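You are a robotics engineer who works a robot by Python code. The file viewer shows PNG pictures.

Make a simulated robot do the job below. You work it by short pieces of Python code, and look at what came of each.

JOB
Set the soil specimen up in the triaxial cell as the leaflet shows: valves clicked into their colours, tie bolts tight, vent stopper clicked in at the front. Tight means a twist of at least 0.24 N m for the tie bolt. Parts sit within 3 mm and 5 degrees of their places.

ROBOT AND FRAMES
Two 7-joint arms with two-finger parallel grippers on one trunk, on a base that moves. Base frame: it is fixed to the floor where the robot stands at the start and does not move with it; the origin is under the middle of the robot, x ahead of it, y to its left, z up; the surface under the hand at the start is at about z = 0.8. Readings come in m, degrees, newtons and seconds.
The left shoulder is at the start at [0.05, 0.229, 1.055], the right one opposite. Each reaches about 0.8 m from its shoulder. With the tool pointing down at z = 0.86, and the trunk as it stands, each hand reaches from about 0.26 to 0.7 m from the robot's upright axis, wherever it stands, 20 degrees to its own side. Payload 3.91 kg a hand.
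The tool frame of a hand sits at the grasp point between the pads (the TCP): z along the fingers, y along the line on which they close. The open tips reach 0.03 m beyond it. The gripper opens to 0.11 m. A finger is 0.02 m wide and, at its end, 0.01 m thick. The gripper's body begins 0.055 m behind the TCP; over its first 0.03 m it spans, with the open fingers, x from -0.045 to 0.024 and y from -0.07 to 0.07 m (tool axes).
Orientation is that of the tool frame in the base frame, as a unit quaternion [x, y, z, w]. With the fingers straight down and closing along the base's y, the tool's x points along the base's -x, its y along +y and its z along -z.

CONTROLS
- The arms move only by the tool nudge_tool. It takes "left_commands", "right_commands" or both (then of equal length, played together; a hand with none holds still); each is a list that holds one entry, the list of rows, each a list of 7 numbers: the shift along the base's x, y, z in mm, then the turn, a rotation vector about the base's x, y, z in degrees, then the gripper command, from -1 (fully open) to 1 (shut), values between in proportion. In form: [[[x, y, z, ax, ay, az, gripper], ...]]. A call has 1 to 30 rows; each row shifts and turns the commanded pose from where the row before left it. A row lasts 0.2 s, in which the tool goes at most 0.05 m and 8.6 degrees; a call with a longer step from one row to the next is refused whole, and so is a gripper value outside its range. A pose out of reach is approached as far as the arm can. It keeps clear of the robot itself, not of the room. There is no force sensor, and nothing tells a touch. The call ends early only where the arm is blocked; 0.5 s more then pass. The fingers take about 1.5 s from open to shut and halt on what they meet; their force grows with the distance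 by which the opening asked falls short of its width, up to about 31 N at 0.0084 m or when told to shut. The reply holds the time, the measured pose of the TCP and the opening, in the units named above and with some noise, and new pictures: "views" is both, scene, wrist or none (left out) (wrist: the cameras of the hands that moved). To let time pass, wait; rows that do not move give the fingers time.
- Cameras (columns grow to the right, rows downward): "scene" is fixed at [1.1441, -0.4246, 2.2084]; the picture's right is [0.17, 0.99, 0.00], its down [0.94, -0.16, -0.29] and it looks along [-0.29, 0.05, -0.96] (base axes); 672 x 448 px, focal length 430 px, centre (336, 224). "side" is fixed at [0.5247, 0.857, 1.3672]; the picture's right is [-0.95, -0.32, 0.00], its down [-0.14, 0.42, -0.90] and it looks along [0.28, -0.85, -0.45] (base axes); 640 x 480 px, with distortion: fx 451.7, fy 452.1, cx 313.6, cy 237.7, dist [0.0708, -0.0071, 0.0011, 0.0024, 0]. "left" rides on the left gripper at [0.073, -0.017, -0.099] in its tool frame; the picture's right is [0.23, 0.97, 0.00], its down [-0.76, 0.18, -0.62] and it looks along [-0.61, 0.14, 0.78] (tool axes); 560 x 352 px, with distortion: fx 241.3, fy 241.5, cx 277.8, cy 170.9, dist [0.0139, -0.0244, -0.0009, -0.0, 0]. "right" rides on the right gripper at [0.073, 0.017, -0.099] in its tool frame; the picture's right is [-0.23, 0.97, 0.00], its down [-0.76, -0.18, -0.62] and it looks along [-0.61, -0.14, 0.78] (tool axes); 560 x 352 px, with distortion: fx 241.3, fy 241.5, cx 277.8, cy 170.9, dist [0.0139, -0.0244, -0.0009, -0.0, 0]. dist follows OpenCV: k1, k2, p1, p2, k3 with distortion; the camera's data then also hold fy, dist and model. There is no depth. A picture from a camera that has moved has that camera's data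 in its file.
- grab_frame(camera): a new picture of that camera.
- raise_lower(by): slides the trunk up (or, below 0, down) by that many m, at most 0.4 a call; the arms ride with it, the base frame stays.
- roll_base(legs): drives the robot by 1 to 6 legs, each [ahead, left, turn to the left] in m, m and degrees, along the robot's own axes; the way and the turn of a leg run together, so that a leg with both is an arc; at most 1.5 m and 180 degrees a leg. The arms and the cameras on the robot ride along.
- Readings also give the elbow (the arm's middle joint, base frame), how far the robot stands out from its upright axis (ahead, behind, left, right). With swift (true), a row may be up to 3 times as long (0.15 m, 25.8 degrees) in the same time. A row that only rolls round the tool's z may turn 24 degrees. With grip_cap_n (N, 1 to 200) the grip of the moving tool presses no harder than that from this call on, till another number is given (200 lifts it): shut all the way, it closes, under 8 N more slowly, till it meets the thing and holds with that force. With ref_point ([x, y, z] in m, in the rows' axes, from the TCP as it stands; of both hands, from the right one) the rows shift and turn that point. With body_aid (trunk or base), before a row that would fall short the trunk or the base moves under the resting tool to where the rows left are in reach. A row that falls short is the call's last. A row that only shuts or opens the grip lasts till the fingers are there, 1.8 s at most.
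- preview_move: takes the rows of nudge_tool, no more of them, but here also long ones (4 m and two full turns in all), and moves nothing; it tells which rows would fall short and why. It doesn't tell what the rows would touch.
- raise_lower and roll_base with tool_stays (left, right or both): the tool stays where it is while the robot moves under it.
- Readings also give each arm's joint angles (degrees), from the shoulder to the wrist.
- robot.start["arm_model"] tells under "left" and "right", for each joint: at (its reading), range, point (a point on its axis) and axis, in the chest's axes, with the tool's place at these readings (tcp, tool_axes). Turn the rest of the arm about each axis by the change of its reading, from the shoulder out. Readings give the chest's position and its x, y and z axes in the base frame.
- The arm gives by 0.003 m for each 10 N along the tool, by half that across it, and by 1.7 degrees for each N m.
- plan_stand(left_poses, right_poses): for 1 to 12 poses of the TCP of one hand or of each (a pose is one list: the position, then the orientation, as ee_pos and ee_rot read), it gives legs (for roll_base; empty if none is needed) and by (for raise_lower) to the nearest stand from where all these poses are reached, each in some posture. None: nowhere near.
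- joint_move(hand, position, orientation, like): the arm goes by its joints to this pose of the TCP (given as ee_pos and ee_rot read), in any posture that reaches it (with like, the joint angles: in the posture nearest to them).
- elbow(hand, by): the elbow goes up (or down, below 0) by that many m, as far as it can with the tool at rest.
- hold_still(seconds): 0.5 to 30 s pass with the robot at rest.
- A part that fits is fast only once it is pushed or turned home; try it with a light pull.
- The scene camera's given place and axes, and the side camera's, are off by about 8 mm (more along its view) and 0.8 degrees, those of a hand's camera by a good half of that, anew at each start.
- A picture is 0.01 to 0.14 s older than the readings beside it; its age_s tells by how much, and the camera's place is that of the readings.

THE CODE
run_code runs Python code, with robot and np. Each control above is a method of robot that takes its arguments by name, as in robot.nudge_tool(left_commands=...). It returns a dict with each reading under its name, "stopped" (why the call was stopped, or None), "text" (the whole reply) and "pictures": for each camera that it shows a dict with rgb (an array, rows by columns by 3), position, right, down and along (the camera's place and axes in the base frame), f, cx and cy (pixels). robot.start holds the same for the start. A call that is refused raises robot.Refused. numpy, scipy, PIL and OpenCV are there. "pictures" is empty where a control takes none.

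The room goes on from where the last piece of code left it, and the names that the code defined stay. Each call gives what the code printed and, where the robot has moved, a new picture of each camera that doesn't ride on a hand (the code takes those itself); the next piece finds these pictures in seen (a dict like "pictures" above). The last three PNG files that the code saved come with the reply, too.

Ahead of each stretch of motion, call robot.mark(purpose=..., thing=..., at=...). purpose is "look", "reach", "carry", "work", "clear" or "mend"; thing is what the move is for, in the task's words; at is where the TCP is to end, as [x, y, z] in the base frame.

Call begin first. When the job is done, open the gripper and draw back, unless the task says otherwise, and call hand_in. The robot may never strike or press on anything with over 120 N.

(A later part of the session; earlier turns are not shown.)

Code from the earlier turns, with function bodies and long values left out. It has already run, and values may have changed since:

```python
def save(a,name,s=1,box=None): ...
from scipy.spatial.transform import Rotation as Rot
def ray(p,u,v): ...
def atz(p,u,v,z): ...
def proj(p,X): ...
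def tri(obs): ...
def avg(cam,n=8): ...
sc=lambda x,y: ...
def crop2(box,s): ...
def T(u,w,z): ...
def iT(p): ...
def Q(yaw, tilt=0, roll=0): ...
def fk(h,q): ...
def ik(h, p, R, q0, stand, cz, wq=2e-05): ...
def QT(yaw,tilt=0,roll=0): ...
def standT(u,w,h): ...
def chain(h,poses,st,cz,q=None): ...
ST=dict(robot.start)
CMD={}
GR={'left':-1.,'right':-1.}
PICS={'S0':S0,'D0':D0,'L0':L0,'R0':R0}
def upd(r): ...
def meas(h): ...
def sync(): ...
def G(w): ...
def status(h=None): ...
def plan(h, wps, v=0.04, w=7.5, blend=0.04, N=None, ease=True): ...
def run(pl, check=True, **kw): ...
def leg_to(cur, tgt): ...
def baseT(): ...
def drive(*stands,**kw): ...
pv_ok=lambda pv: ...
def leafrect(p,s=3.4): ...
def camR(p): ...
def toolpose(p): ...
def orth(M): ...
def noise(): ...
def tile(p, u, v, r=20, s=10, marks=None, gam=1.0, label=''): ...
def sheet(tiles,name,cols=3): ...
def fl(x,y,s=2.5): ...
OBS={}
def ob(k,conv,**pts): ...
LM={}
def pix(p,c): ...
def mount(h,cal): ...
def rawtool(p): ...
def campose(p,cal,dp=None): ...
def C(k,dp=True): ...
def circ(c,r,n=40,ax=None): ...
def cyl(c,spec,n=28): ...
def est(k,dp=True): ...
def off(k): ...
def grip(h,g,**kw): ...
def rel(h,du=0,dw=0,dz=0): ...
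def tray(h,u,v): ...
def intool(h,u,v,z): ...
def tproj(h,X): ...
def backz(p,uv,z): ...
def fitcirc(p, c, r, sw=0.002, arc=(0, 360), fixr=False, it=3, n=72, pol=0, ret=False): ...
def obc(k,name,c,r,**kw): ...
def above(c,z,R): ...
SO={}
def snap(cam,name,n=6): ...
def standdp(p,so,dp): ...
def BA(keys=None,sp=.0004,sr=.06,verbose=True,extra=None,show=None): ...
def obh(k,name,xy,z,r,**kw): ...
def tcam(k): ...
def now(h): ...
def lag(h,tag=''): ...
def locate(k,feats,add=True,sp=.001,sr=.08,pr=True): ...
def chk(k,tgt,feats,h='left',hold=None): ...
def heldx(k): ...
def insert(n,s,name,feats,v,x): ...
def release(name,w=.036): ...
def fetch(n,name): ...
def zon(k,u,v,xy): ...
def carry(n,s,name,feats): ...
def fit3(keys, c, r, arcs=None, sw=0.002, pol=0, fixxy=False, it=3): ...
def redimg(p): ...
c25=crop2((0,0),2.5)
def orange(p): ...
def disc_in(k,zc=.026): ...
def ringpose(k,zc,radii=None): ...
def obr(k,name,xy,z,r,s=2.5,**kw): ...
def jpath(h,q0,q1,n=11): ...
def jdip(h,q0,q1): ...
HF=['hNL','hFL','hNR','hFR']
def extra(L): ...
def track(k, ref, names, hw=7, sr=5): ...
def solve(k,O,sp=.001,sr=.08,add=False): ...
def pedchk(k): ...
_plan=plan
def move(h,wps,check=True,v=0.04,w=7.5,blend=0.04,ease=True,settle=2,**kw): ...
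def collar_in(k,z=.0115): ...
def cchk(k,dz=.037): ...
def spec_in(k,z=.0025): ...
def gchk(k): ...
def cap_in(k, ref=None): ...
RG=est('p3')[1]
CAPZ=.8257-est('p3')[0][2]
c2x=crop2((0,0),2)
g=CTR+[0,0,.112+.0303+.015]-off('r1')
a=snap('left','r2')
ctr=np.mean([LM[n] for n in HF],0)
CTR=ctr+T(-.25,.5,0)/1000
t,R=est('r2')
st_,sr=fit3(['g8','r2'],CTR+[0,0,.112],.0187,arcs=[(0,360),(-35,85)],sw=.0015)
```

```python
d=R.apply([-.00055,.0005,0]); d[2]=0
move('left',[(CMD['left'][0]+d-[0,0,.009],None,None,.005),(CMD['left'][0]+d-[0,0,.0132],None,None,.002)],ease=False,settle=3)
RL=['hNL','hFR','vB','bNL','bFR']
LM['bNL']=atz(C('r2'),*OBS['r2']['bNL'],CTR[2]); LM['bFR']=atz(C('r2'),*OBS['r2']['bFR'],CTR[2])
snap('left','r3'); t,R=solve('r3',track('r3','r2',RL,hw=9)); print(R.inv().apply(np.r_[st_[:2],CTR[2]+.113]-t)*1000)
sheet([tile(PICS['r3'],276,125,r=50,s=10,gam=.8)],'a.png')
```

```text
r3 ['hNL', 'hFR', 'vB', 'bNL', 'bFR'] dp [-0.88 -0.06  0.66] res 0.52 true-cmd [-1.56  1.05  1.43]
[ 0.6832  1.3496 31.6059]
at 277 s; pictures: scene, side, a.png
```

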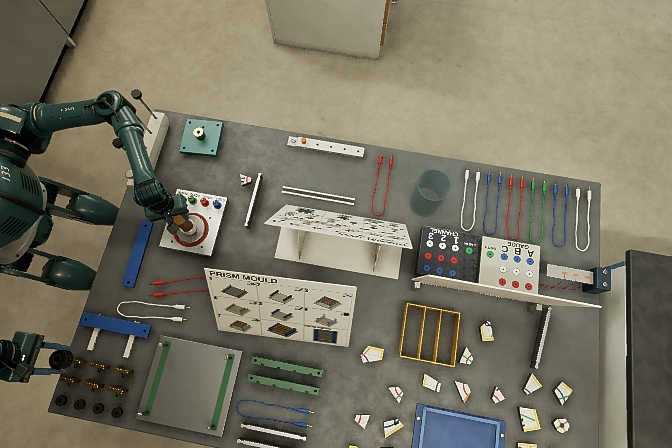

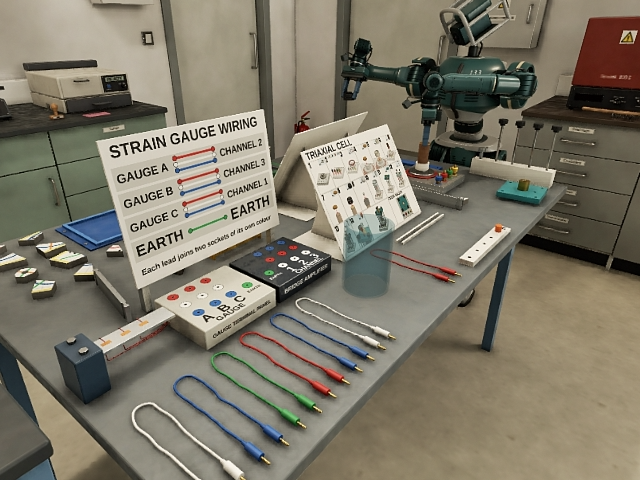

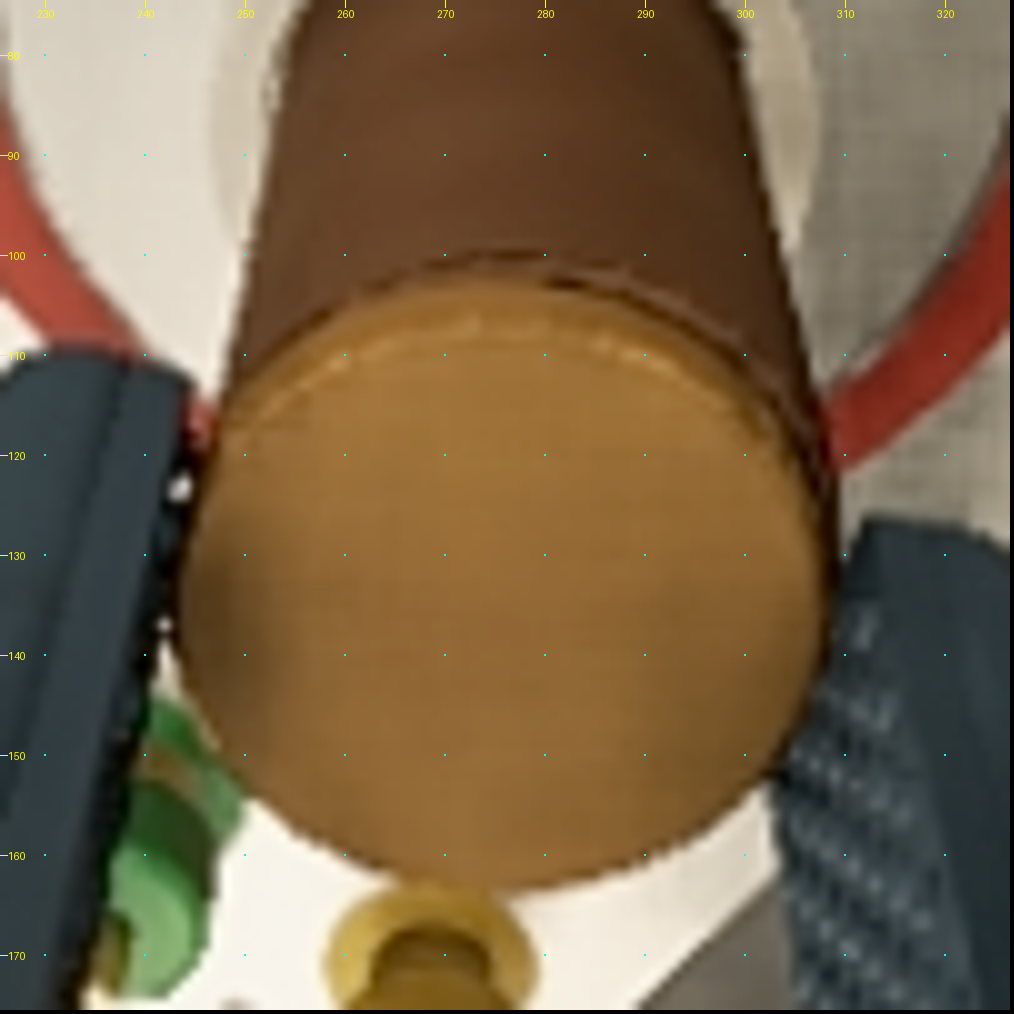

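```python
d=R.apply([.0003,.0012,0]); d[2]=0
move('left',[(CMD['left'][0]+d,None,None),(CMD['left'][0]+d-[0,0,.0008],None,None,.0008)],ease=False,settle=3)
snap('left','r4'); t,R=solve('r4',track('r4','r2',RL,hw=9)); v=R.inv().apply(np.r_[st_[:2],CTR[2]+.113]-t)*1000; print(v)
sheet([tile(PICS['r4'],276,125,r=50,s=10,gam=.8)],'a.png')
```

```text
r4 ['hNL', 'hFR', 'vB', 'bNL', 'bFR'] dp [0.26 0.52 0.97] res 0.62 true-cmd [-0.83  0.8   2.13]
[-0.1685 -0.3053 31.502 ]
at 279 s; pictures: scene, side, a.png
```

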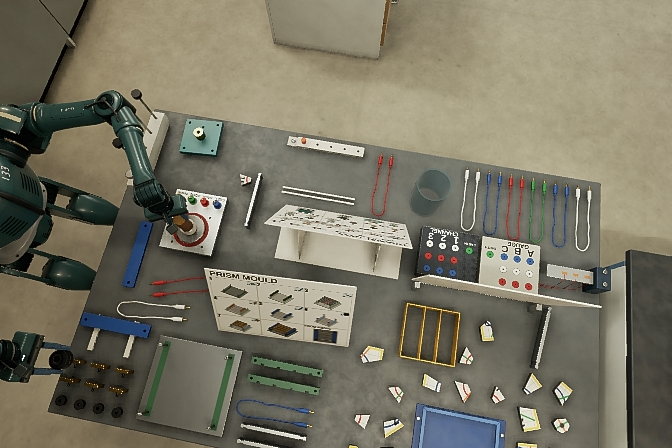

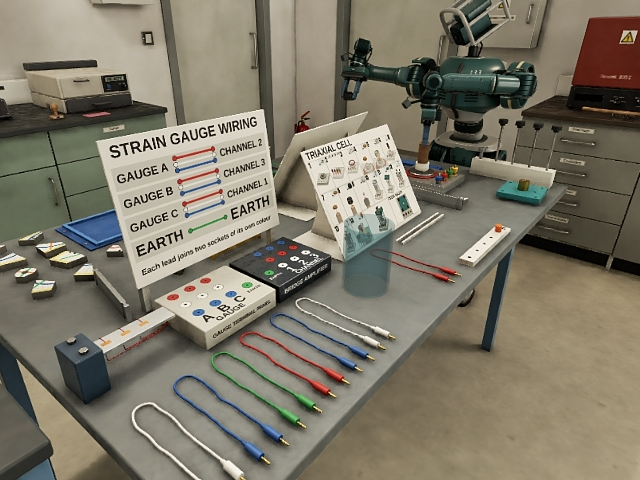

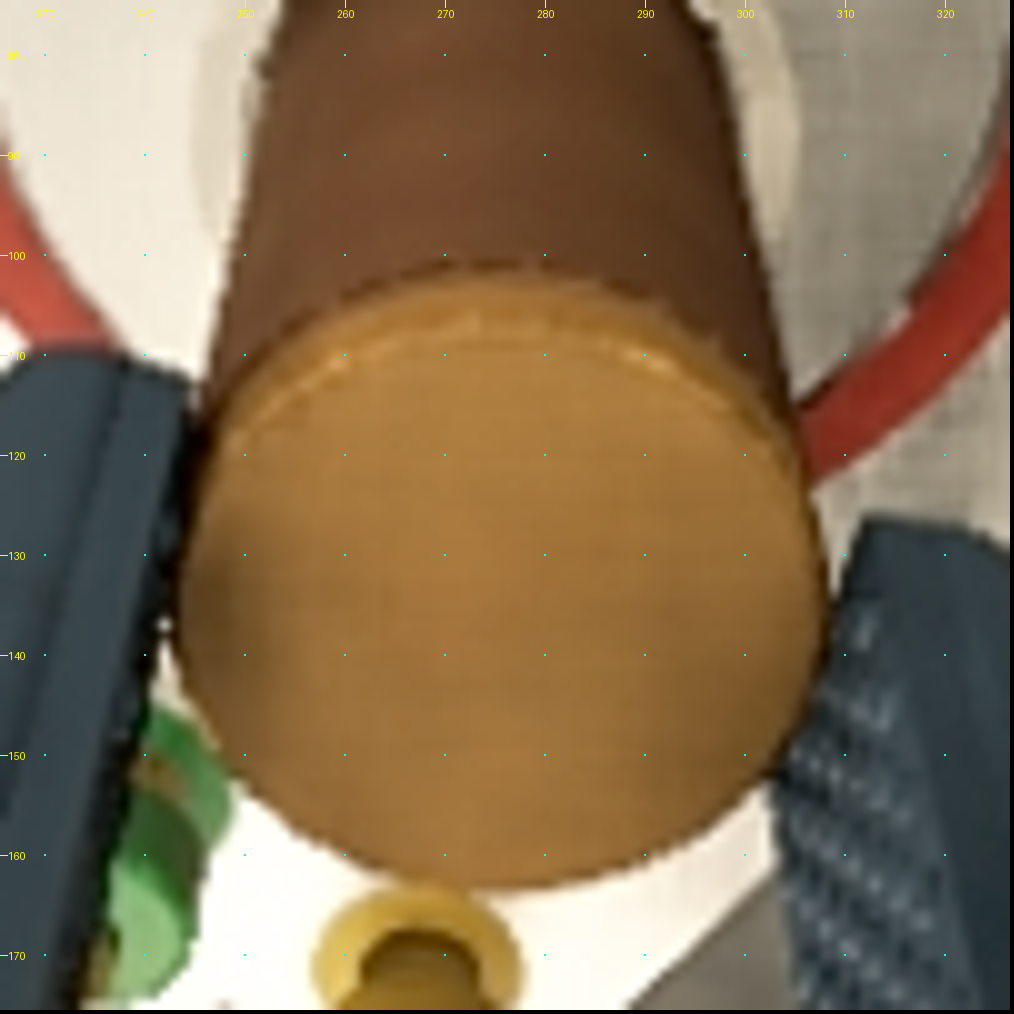

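```python
robot.mark(purpose='clear',thing='second porous disc',at=list(T(.74,-.66,1.09)))
move('left',[(rel('left',dz=.6),None,None)],settle=0); grip('left',G(.048))
move('left',[(rel('left',dz=35),None,None)],v=.015,settle=2)
snap('left','r5'); t,R=solve('r5',track('r5','r2',RL,hw=9))
dc,dr,q=fitcirc(orange(C('r5')),CTR+[0,0,.1185],.0185,pol=-1,arc=(90,330)); print('disc off',iT(dc-CTR)*1000,dr,q)
sheet([tile(PICS['r5'],276,105,r=50,s=8,gam=.8,marks=proj(C('r5'),circ(dc,dr)))],'a.png')
RC2=QT(285,-25); Rz=Rot.from_euler('z',285-30,degrees=True)
CAPOFF=T(-.0063,-.0035,0)   # cap axis from the TCP at the grasp's heading; its foot is 33.3 mm below the TCP
g=np.r_[dc[:2],CTR[2]+.1185+.0333+.02]-Rz.apply(CAPOFF)
pl=_plan('left',[(rel('left',-50,-25,50),None,None),(T(.74,-.66,1.09),None,G(.034))],v=.04)
run({'left':pl}); status('left')
robot.mark(purpose='carry',thing='top cap',at=list(g-[0,0,.035]))
move('right',[(g+T(.06,-.04,.045),RC2,None),(g,RC2,None,.02)],settle=3); status('right')
a=snap('right','p7'); cap_in('p7'); save(a['rgb'],'b.png',2.5)
```

```text
width 0.0474 None
r5 ['hNL', 'hFR', 'vB', 'bNL', 'bFR'] dp [-0.83 -0.25  0.11] res 0.36 true-cmd [-1.   -0.24  0.61]
disc off [  1.1094  -0.0332 118.5   ] 0.01840766882819443 (0.19, 46)
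left T [ 0.7389 -0.6603  1.0896] meas-cmd mm [-1.1 -0.3 -0.4] rot [0.32 0.13 0.03] w 0.034 q [114.  49. -90.  98. -72. 105. -14.] elb [ 0.53 -0.85  1.19]
t 282.8 base [ 0.9762 -1.106 ] 90.0 chest z 1.1041 stopped None
right T [ 0.91   -0.5787  0.9988] meas-cmd mm [-0.6 -0.5 -1.2] rot [-0.09 -0.22 -0.09] w 0.0477 q [103.   6. -95.  82. -99.  77.  63.] elb [ 1.22 -0.75  1.18]
t 286.7 base [ 0.9762 -1.106 ] 90.0 chest z 1.1046 stopped None
p7 boss [-6.18 -3.48 -1.64] 13.52 (0.05, 69) seat [-6.76 -3.67 -1.64] 8.72 (0.11, 57) 0.0477
at 287 s; pictures: scene, side, a.png, b.png
```

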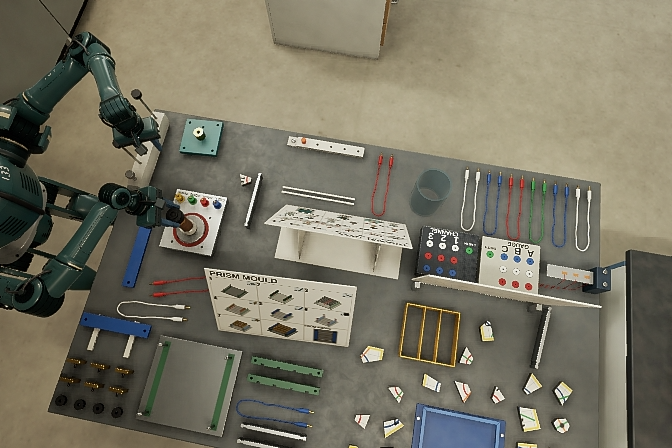

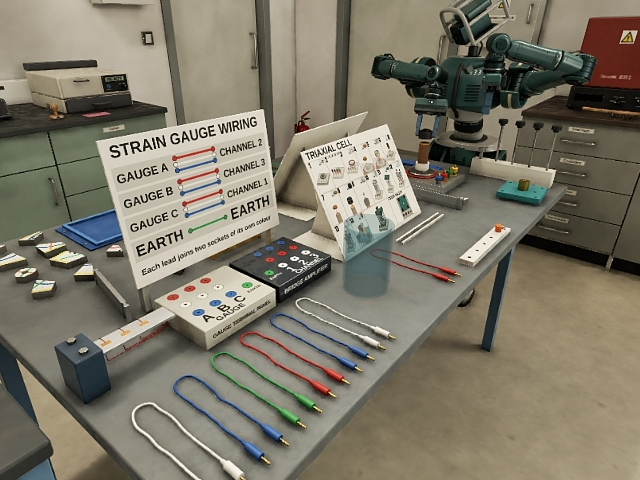

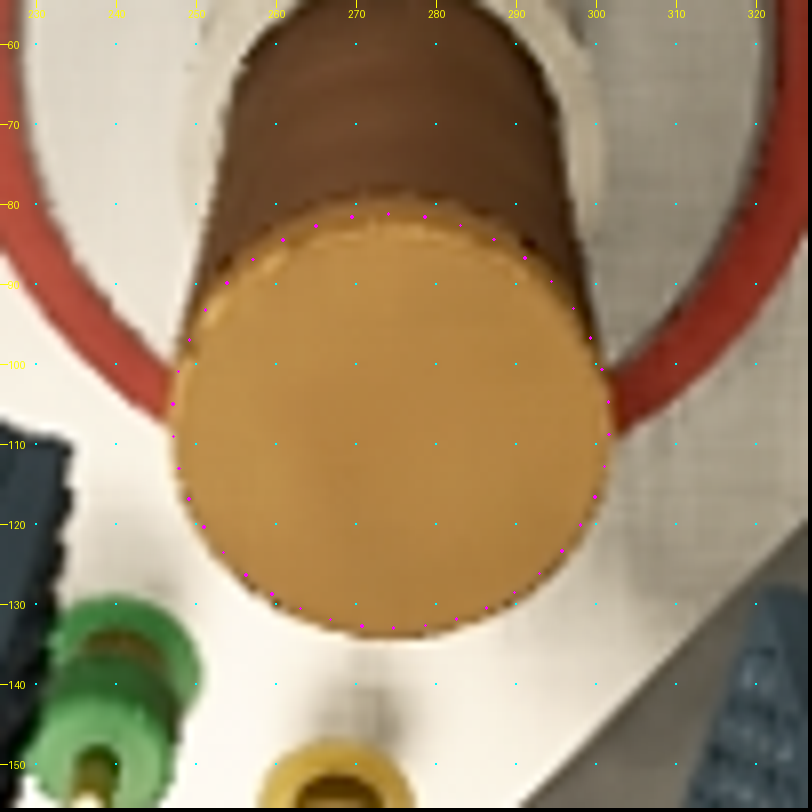

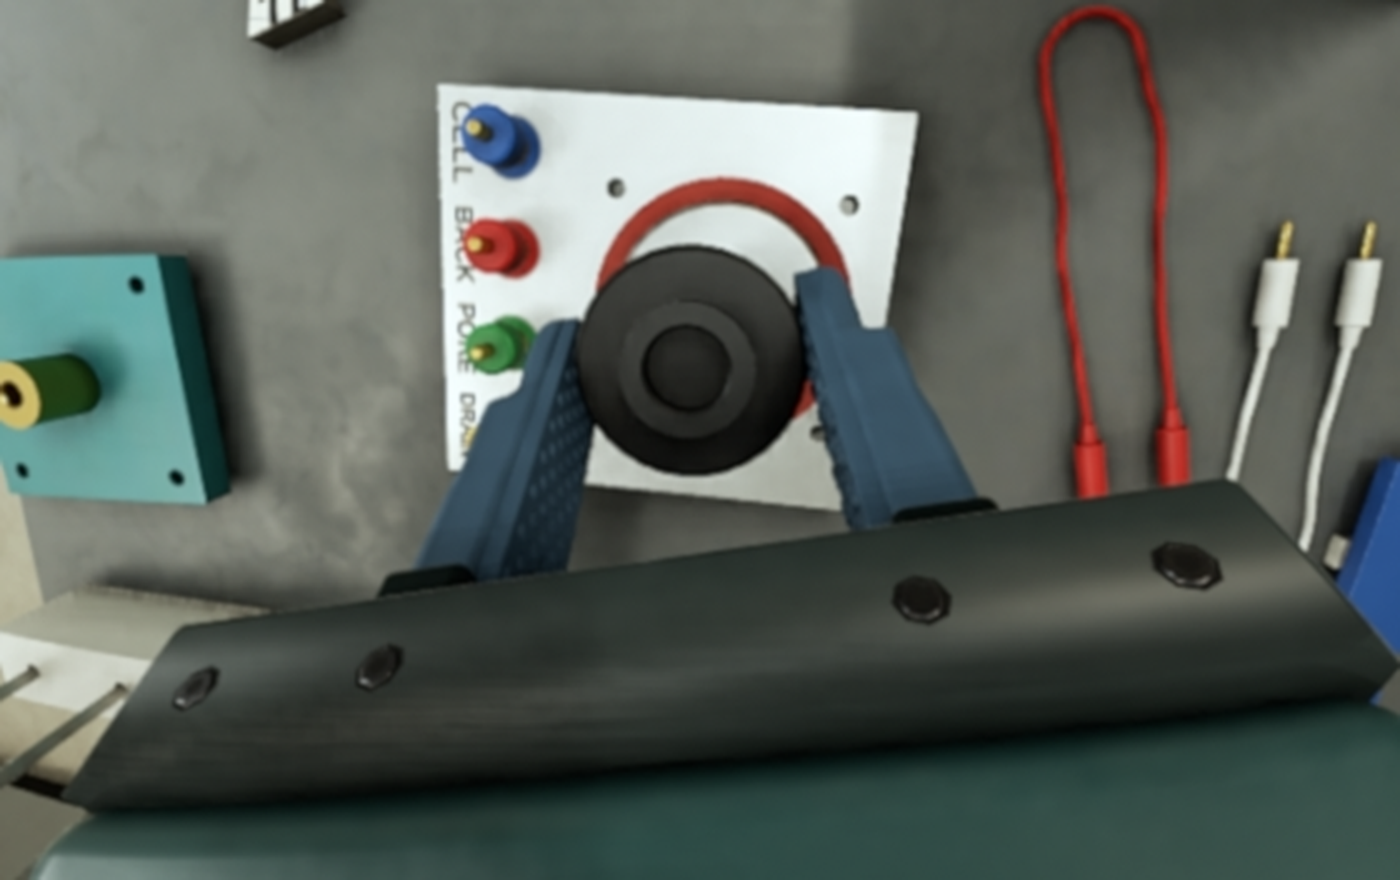

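```python
obr('p7','hNL',(616,188),.8282,.004); obr('p7','hFL',(850,205),.8282,.004); obr('p7','pFL',(136,285),.826,.0045); obr('p7','pFR',(177,478),.826,.0045)
ob('p7',c25,vB=(476,128),vR=(476,245),vG=(477,353),bNL=(438,84),bFL=(918,112),pNR=(22,470),shA=(249,37))
BA(sp=.0007,extra=extra,verbose=False,show=['p7']); ctr=np.mean([LM[n] for n in HF],0); CTR=ctr+T(-.25,.5,0)/1000
TGT=CTR+T(.4,-.35,118.5)/1000
CAPT=RG.inv().apply(CAPOFF+[0,0,-.0333]); CAPAX=RG.inv().apply([0,0,1.])
def capchk(k):
    t,R=est(k); e=iT(t+R.apply(CAPT)-TGT)*1000; print(k,'cap foot - target',e.round(2),'cap axis',iT(R.apply(CAPAX)),'true-cmd',(iT(off(k))*1000).round(2)); return e
e=capchk('p7')
sheet([tile(PICS['p7'],250,90,r=85,s=6,marks=proj(C('p7'),np.vstack([[LM[n] for n in OBS['p7'] if n in LM],circ(CTR+[0,0,.0035],.06),circ(TGT,.019)])))],'a.png')
```

```text
p7 hNL [ 0.8561 -0.521   0.8282] r 3.87 (0.04, 72)
p7 hFL [ 0.9602 -0.5228  0.8282] r 4.09 (0.09, 71)
p7 pFL [ 0.6065 -0.579   0.826 ] r 3.90 (0.07, 72)
p7 pFR [ 0.6122 -0.683   0.826 ] r 3.93 (0.07, 72)
R0 rms 0.41 (array([ 0.9, -0. ,  0.7]), array([-0.  , -0.05, -0.03])) [('yel', [1.3, 0.8])]
c1 rms 0.75 (array([-0.8, -0.3, -0.4]), array([ 0.  ,  0.04, -0.01])) [('spec', [2.6, 0.0])]
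g8 rms 0.49 (array([-0.3, -0.3, -0.2]), array([ 0.  , -0.03,  0.01])) [('bNR', [-1.2, -0.4])]
p7 rms 0.30 (array([ 0. ,  1. , -0.4]), array([ 0.01, -0.05,  0.03])) []
p7 cap foot - target [ 0.67 -0.09 19.07] cap axis [ 0.0013 -0.0006  1.    ] true-cmd [-0.22 -0.5  -1.01]
at 287 s; pictures: a.png
```

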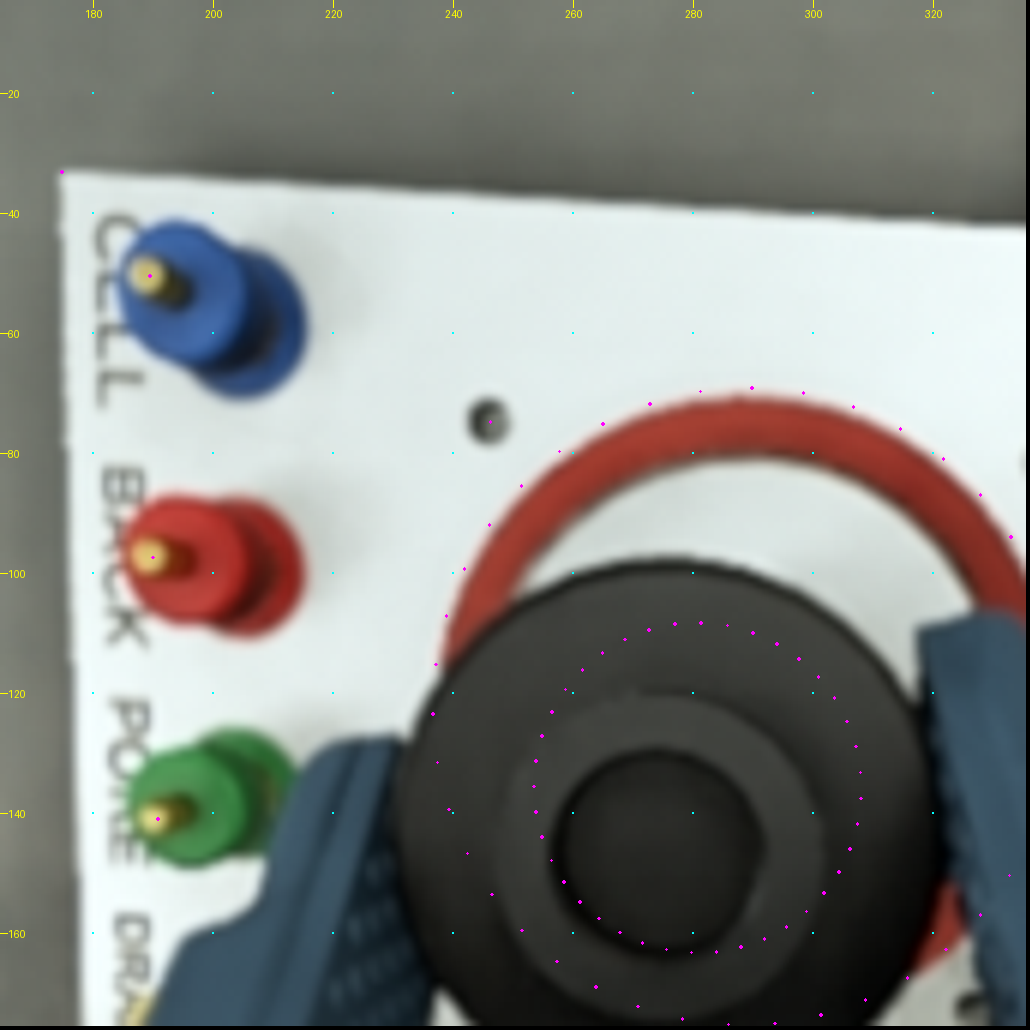

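```python
import inspect
status()
from PIL import Image
snap('right','p8'); snap('side','s_p8'); snap('scene','c_p8')
print(PICS['p8'].keys())
Image.fromarray(PICS['p8']['rgb']).resize((1400,880),Image.BICUBIC).save('a.png')
```

```text
left T [ 0.739  -0.6602  1.0894] meas-cmd mm [-1.  -0.2 -0.6] rot [0.17 0.19 0.14] w 0.034 q [114.  49. -90.  98. -72. 105. -14.] elb [ 0.53 -0.85  1.19]
right T [ 0.91   -0.5787  0.9988] meas-cmd mm [-0.6 -0.5 -1.2] rot [-0.09 -0.22 -0.09] w 0.0477 q [103.   6. -95.  82. -99.  77.  63.] elb [ 1.22 -0.75  1.18]
t 286.7 base [ 0.9762 -1.106 ] 90.0 chest z 1.1046 stopped None
dict_keys(['position', 'right', 'down', 'along', 'f', 'cx', 'cy', 'fy', 'dist', 'model', 'age_s', 'rgb', 'cam', 'st', 'cmd', 'stand', 'raw_cmd', '_tcam'])
at 287 s; pictures: a.png
```

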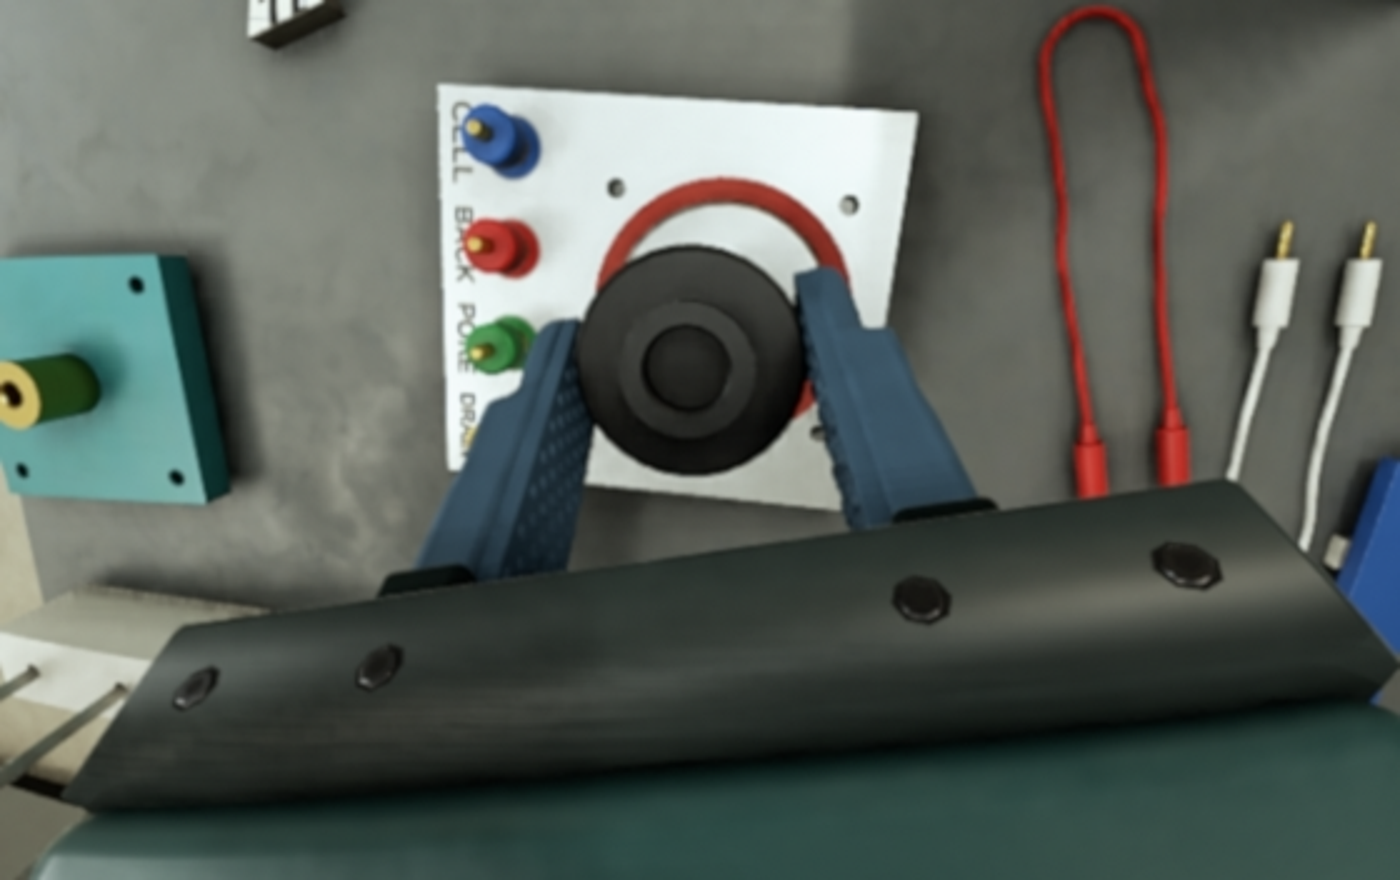

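```python
nm=['hNL','hFL','vB','vR','vG','bNL','bFL']
solve('p8',track('p8','p7',nm,hw=7)); e=capchk('p8')
print(iT(TGT), CMD['right'][0], GR)
robot.mark(purpose='carry',thing='black top cap',at=list(rel('right',-e[0],-e[1],-32)))
move('right',[(rel('right',-e[0],-e[1],-(e[2]-3)),RC2,GR['right'])],v=0.012,settle=3)
lag('right')
snap('right','p9'); solve('p9',track('p9','p7',nm,hw=7)); e=capchk('p9')
snap('left','l9'); snap('side','s9')
Image.fromarray(PICS['l9']['rgb']).resize((1400,880),Image.BICUBIC).save('a.png')
```

```text
p8 ['hNL', 'hFL', 'vB', 'vR', 'vG', 'bNL', 'bFL'] dp [ 0.12  1.03 -0.38] res 0.04 true-cmd [-0.11 -0.5  -0.97]
p8 cap foot - target [ 0.76 -0.09 19.11] cap axis [ 0.0018 -0.0004  1.    ] true-cmd [-0.11 -0.5  -0.97]
[ 0.9079 -0.5716  0.9467] [ 0.6564 -0.8559  1.    ] {'left': 0.3818181818181817, 'right': 1.0}
 z 0.9830 lag [-0.65 -1.04 -0.97] rot [-0.09 -0.01  0.07] w 0.0477
p9 ['hNL', 'hFL', 'vB', 'vR', 'vG', 'bNL', 'bFL'] dp [0.26 1.02 0.37] res 0.12 true-cmd [-0.16 -0.61 -0.59]
p9 cap foot - target [-0.09 -0.12  3.37] cap axis [ 0.0032 -0.0003  1.    ] true-cmd [-0.16 -0.61 -0.59]
at 288 s; pictures: scene, side, a.png
```

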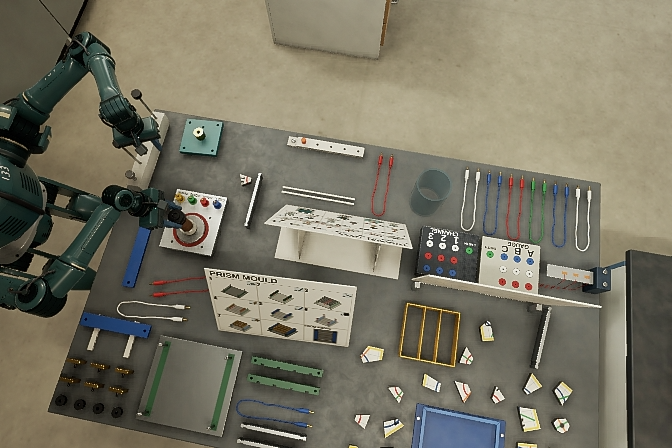

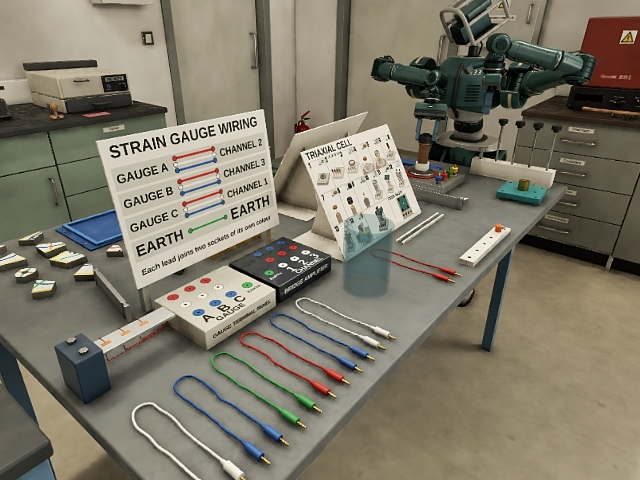

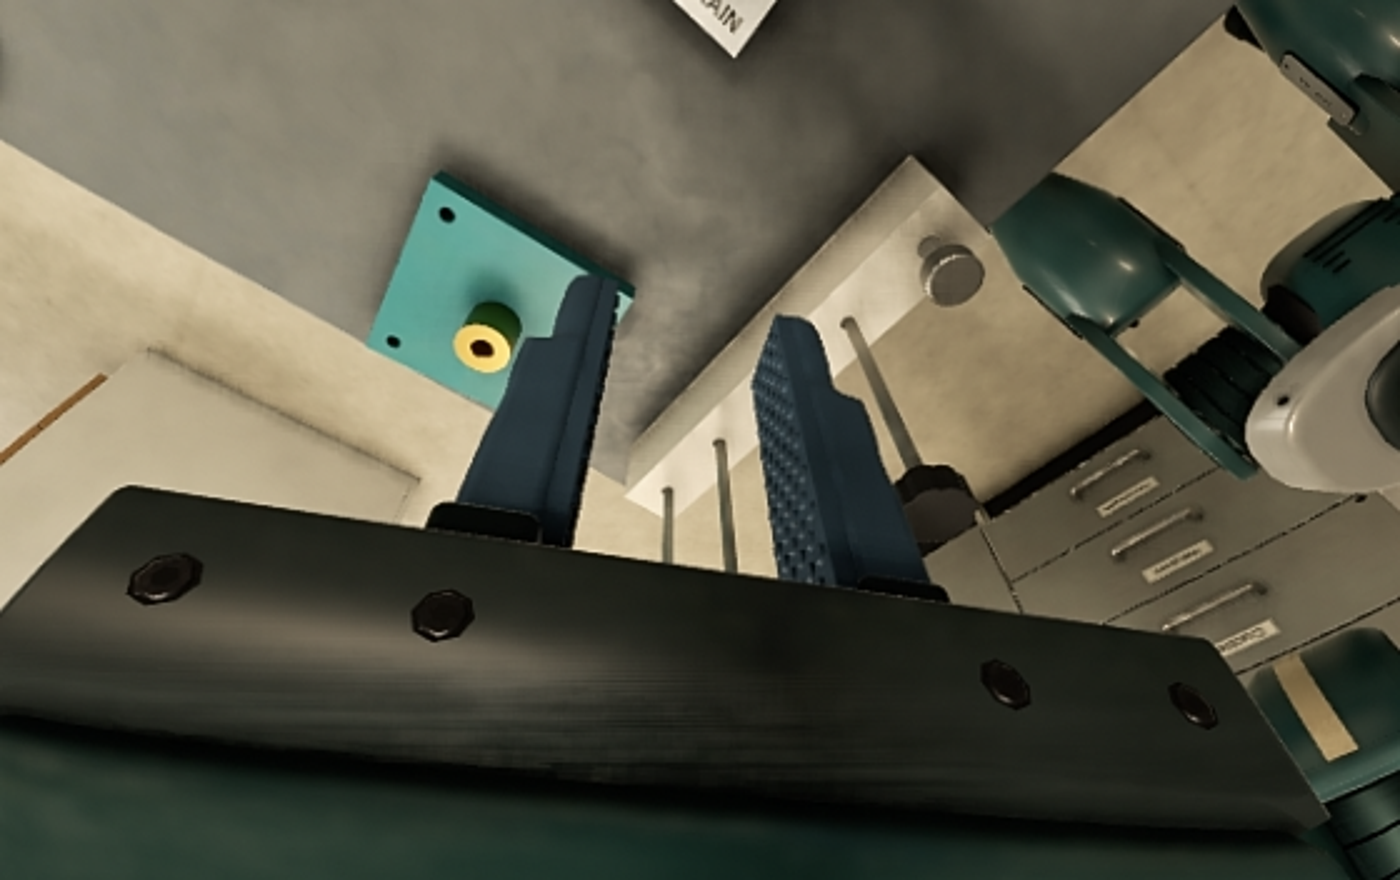

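```python
def zoomside(k,P,hw=35,hh=45,s=10):
    uv=proj(C(k) if False else PICS[k],np.array([P]))[0]; x,y=int(uv[0]),int(uv[1])
    return Image.fromarray(PICS[k]['rgb']).crop((x-hw,y-hh,x+hw,y+hh)).resize((2*hw*s,2*hh*s),Image.BICUBIC)
a=zoomside('s9',TGT)
for dz in (-6,-4):
    move('right',[(rel('right',0,0,dz),RC2,1.0)],v=0.004,settle=2); e=lag('right')
    if e[2]>0.3: break
snap('right','p10'); solve('p10',track('p10','p7',nm,hw=7)); e=capchk('p10'); cap_in('p10'); cap_in('p9')
snap('side','s10'); b=zoomside('s10',TGT)
im=Image.new('RGB',(1400,900)); im.paste(a,(0,0)); im.paste(b,(700,0)); im.save('a.png')
```

```text
z 0.9770 lag [-0.36 -0.07 -0.97] rot [-0.12 -0.08  0.02] w 0.0477
 z 0.9719 lag [-0.09  0.04 -2.05] rot [-0.14 -0.04  0.  ] w 0.0477
p10 ['hNL', 'hFL', 'vB', 'vR', 'vG', 'bNL', 'bFL'] dp [0.1  0.67 1.7 ] res 0.19 true-cmd [ 0.24  0.12 -0.35]
p10 cap foot - target [ 0.31  0.59 -6.38] cap axis [0.003  0.0001 1.    ] true-cmd [ 0.24  0.12 -0.35]
p10 boss [-6.3  -3.57 -1.64] 13.49 (0.05, 71) seat [-6.86 -3.76 -1.64] 8.71 (0.12, 57) 0.0477
p9 boss [-6.3  -3.55 -1.64] 13.48 (0.05, 71) seat [-6.89 -3.73 -1.64] 8.68 (0.13, 57) 0.0477
at 289 s; pictures: scene, side, a.png
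```

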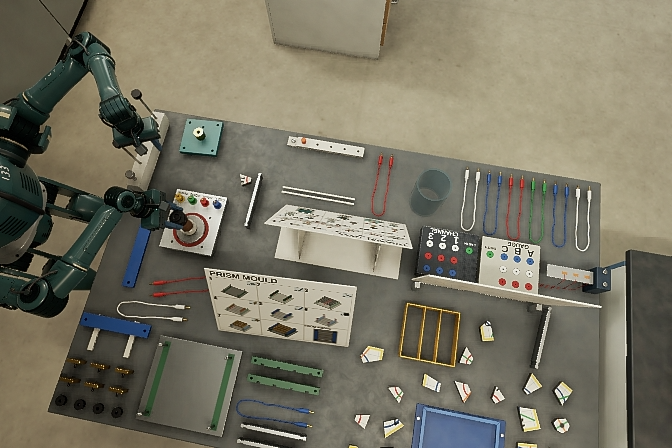

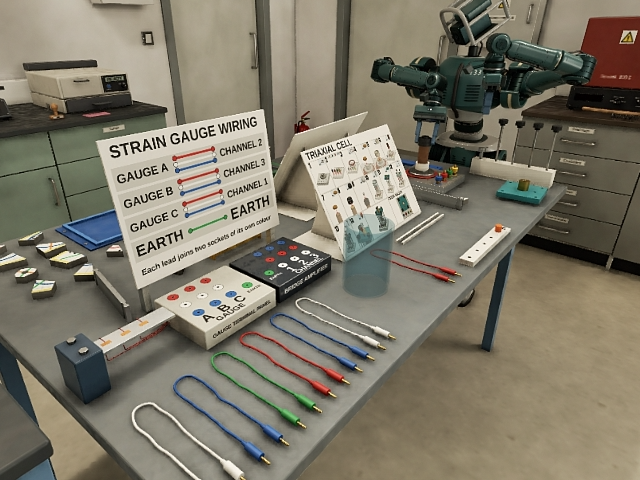

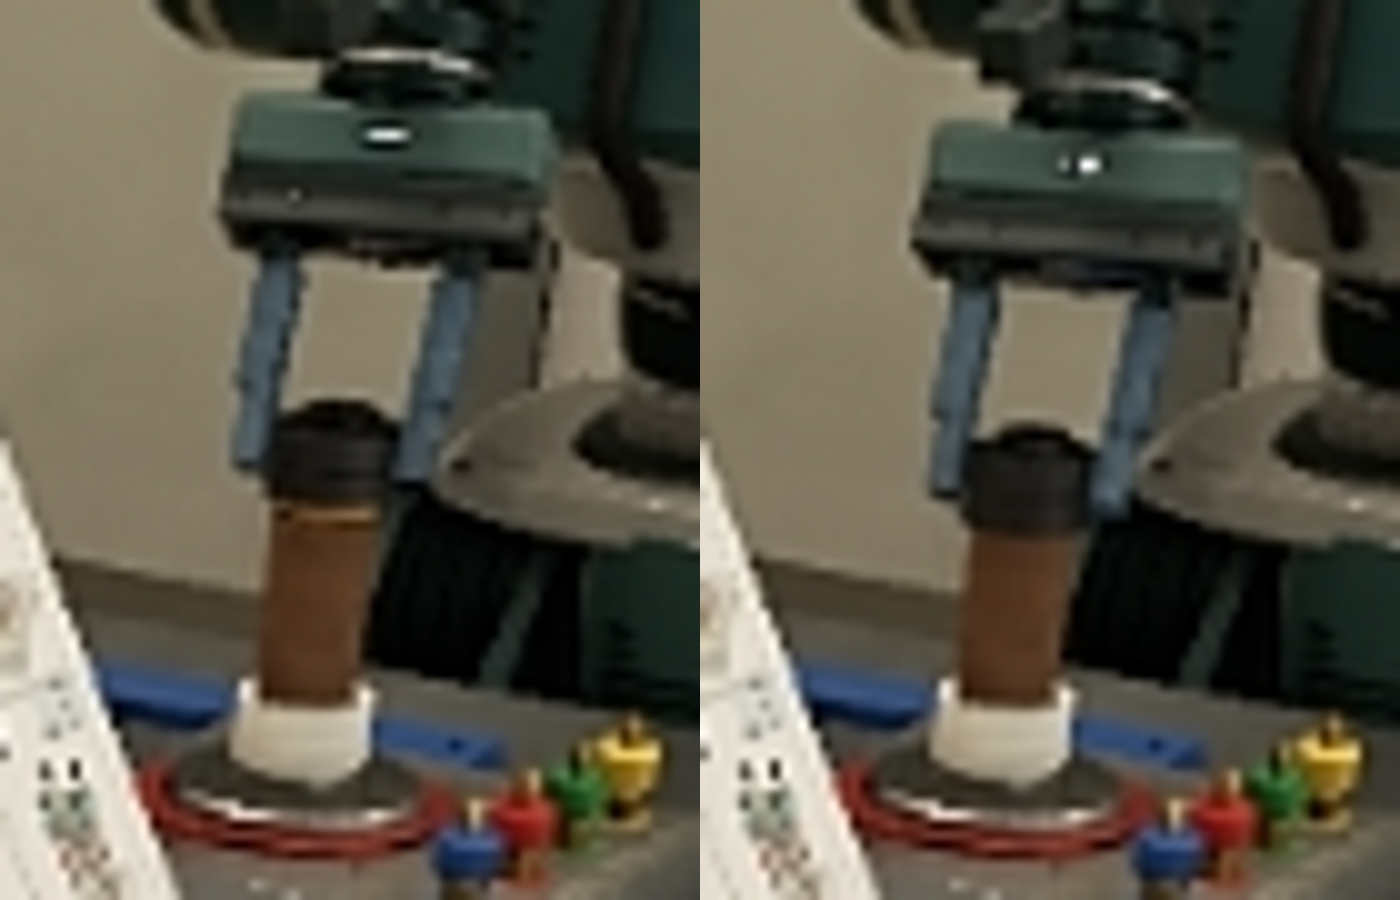

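```python
for i,(dw,dz) in enumerate(((-.4,-4),(0,-3),(0,-2.5),(0,-2.5))):
    move('right',[(rel('right',-.2 if i==0 else 0,dw,dz),RC2,1.0)],v=0.003,settle=2); lag('right')
    k='p1%d'%(i+1); snap('right',k); solve(k,track(k,'p7',nm,hw=7)); e=capchk(k); cap_in(k)
    if off(k)[2]*1000>0.3: break
snap('side','s11'); a=zoomside('s11',TGT)
im=Image.new('RGB',(1400,900)); im.paste(b,(0,0)); im.paste(a,(700,0)); im.save('a.png')
```

```text
z 0.9707 lag [-0.74 -0.11  0.75] rot [-0.15 -0.07 -0.12] w 0.0477
p11 ['hNL', 'hFL', 'vB', 'vR', 'vG', 'bNL', 'bFL'] dp [0.36 1.2  0.1 ] res 0.15 true-cmd [-0.15  0.51  0.85]
p11 cap foot - target [-0.25  0.59 -9.19] cap axis [0.0023 0.0002 1.    ] true-cmd [-0.15  0.51  0.85]
p11 boss [-6.32 -3.54 -1.64] 13.48 (0.05, 71) seat [-6.89 -3.75 -1.64] 8.68 (0.1, 55) 0.0477
at 290 s; pictures: scene, side, a.png
```

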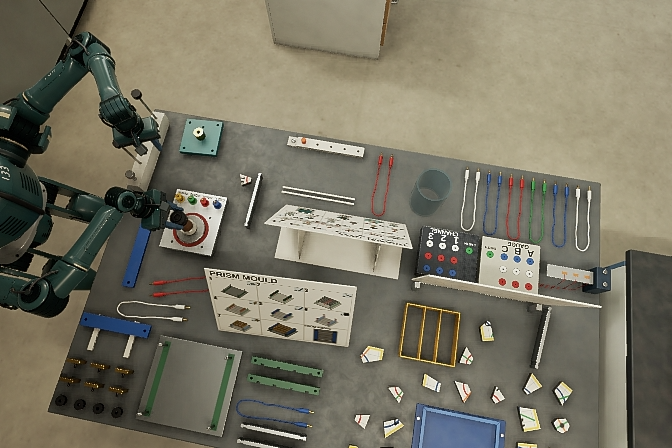

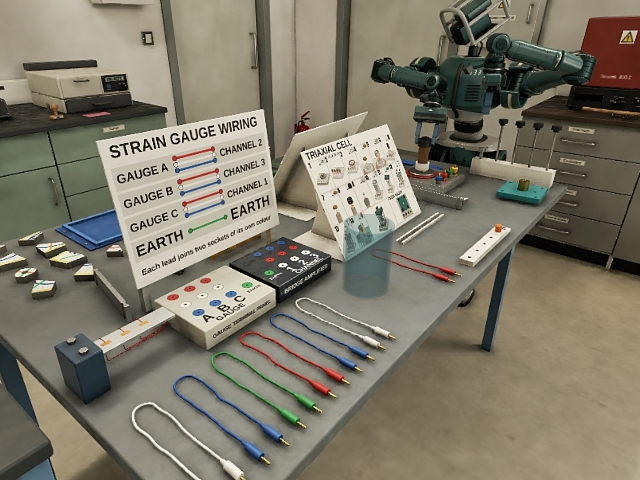

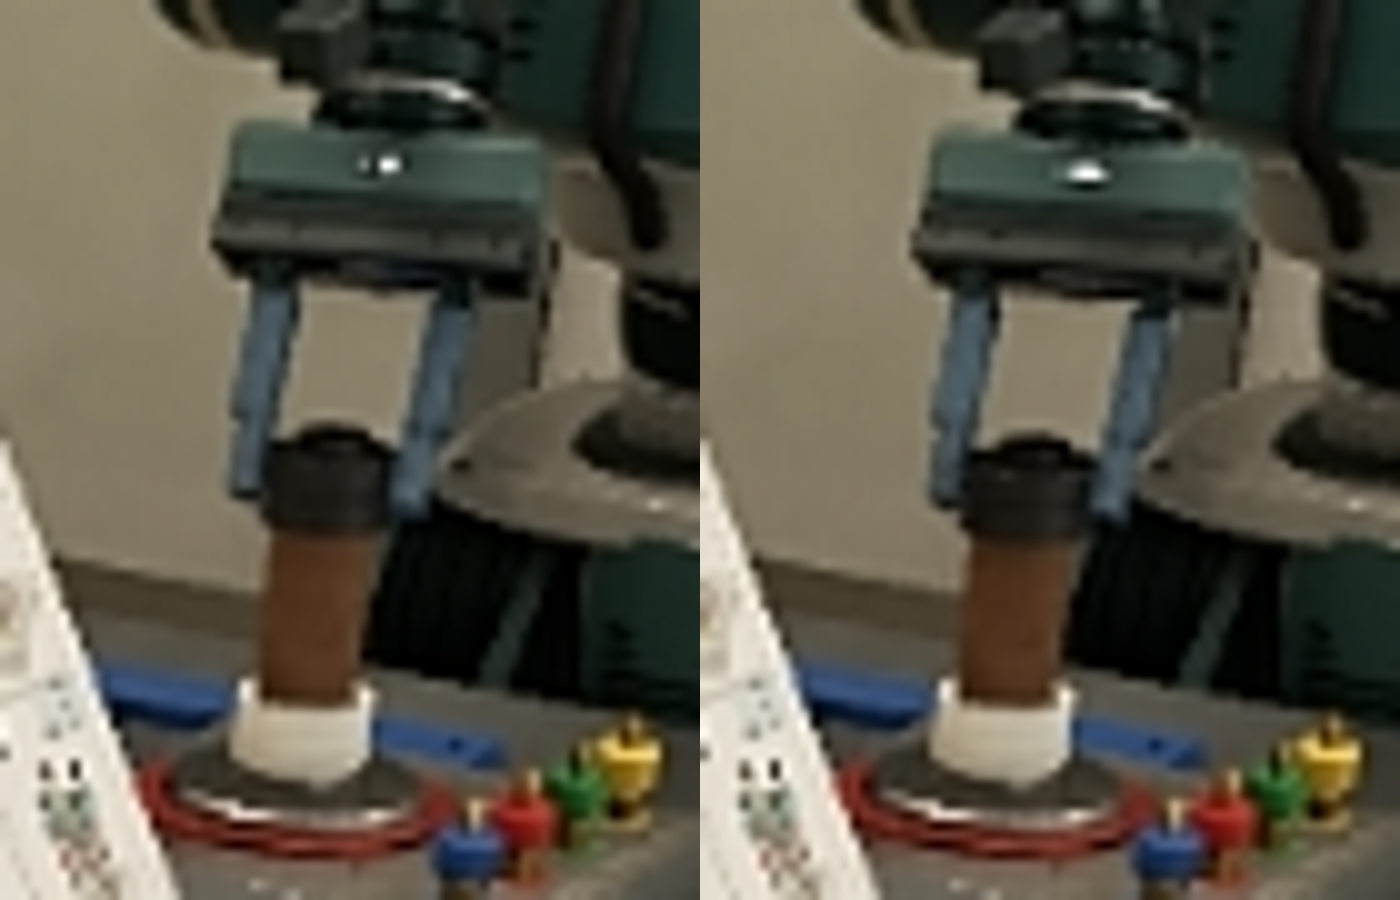

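```python
move('right',[(rel('right',0,-.3,-1.2),RC2,1.0)],v=0.003,settle=2); lag('right')
k='p12'; snap('right',k); solve(k,track(k,'p7',nm,hw=7)); e=capchk(k); cap_in(k)
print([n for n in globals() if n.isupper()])
print(CAPT,CAPZ, [k for k in PICS][-60:])
```

```text
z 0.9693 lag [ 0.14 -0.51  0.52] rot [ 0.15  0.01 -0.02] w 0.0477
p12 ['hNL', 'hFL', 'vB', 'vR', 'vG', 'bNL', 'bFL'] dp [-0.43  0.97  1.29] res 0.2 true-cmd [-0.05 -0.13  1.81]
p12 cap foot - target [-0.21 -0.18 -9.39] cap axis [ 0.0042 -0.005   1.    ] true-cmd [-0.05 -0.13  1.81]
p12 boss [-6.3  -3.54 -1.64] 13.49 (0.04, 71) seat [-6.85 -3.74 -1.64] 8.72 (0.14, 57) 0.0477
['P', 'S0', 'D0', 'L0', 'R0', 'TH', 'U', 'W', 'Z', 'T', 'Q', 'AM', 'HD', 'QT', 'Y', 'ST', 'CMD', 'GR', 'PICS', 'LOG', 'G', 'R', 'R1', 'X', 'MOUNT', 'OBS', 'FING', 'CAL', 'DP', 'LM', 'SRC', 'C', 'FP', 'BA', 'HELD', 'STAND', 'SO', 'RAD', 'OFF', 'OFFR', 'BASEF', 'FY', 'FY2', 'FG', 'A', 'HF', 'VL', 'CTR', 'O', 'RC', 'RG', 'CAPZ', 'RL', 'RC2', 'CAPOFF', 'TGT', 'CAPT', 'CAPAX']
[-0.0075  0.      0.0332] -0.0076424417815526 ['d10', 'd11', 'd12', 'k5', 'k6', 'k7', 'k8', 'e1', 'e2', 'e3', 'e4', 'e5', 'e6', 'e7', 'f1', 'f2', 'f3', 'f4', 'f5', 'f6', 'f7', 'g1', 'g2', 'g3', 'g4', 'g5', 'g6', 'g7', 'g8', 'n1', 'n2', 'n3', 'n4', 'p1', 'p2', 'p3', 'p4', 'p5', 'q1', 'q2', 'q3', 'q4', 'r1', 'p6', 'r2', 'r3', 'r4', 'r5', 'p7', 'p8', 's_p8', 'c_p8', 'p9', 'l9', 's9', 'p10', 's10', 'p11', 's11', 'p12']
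at 291 s; pictures: scene, side
```

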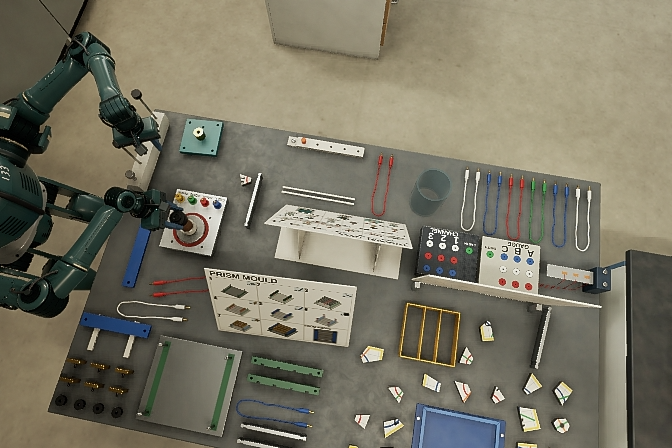

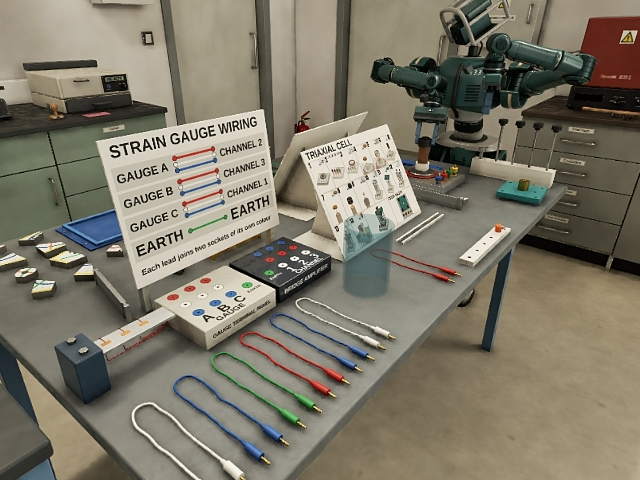

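```python
robot.mark(purpose='clear',thing='black top cap',at=list(rel('right',0,0,100)))
move('right',[(rel('right',0,0,1.8),RC2,1.0)],v=0.004,settle=1)
grip('right',G(0.066))
lag('right')
zt_=RC2.apply([0,0,1])
move('right',[(CMD['right'][0]-0.045*zt_,RC2,G(0.066))],v=0.025,settle=3)
k='p13'; snap('right',k); solve(k,track(k,'p7',nm,hw=7))
c1,r1,q1=fitcirc(C(k),TGT+[0,0,.0217],.0135,sw=.002); print(iT(c1-TGT)*1000,r1,q1)
c2,r2,q2=fitcirc(C(k),TGT+[0,0,.0157],.024,sw=.002); print(iT(c2-TGT)*1000,r2,q2)
Image.fromarray(PICS[k]['rgb']).resize((1400,880),Image.BICUBIC).save('a.png')
```

```text
width 0.0656 None
 z 0.9701 lag [-1.35  0.09 -0.47] rot [-0.1  -0.03 -0.02] w 0.0656
p13 ['hNL', 'hFL', 'vB', 'vR', 'vG', 'bNL', 'bFL'] dp [ 0.15  0.54 -0.18] res 0.24 true-cmd [-0.13 -0.51  0.85]
[-0.2649 -0.1555 21.7   ] 0.013529928999172523 (0.08, 72)
[-0.2141 -0.1541 15.7   ] 0.024049951432999782 (0.05, 68)
at 293 s; pictures: scene, side, a.png
```

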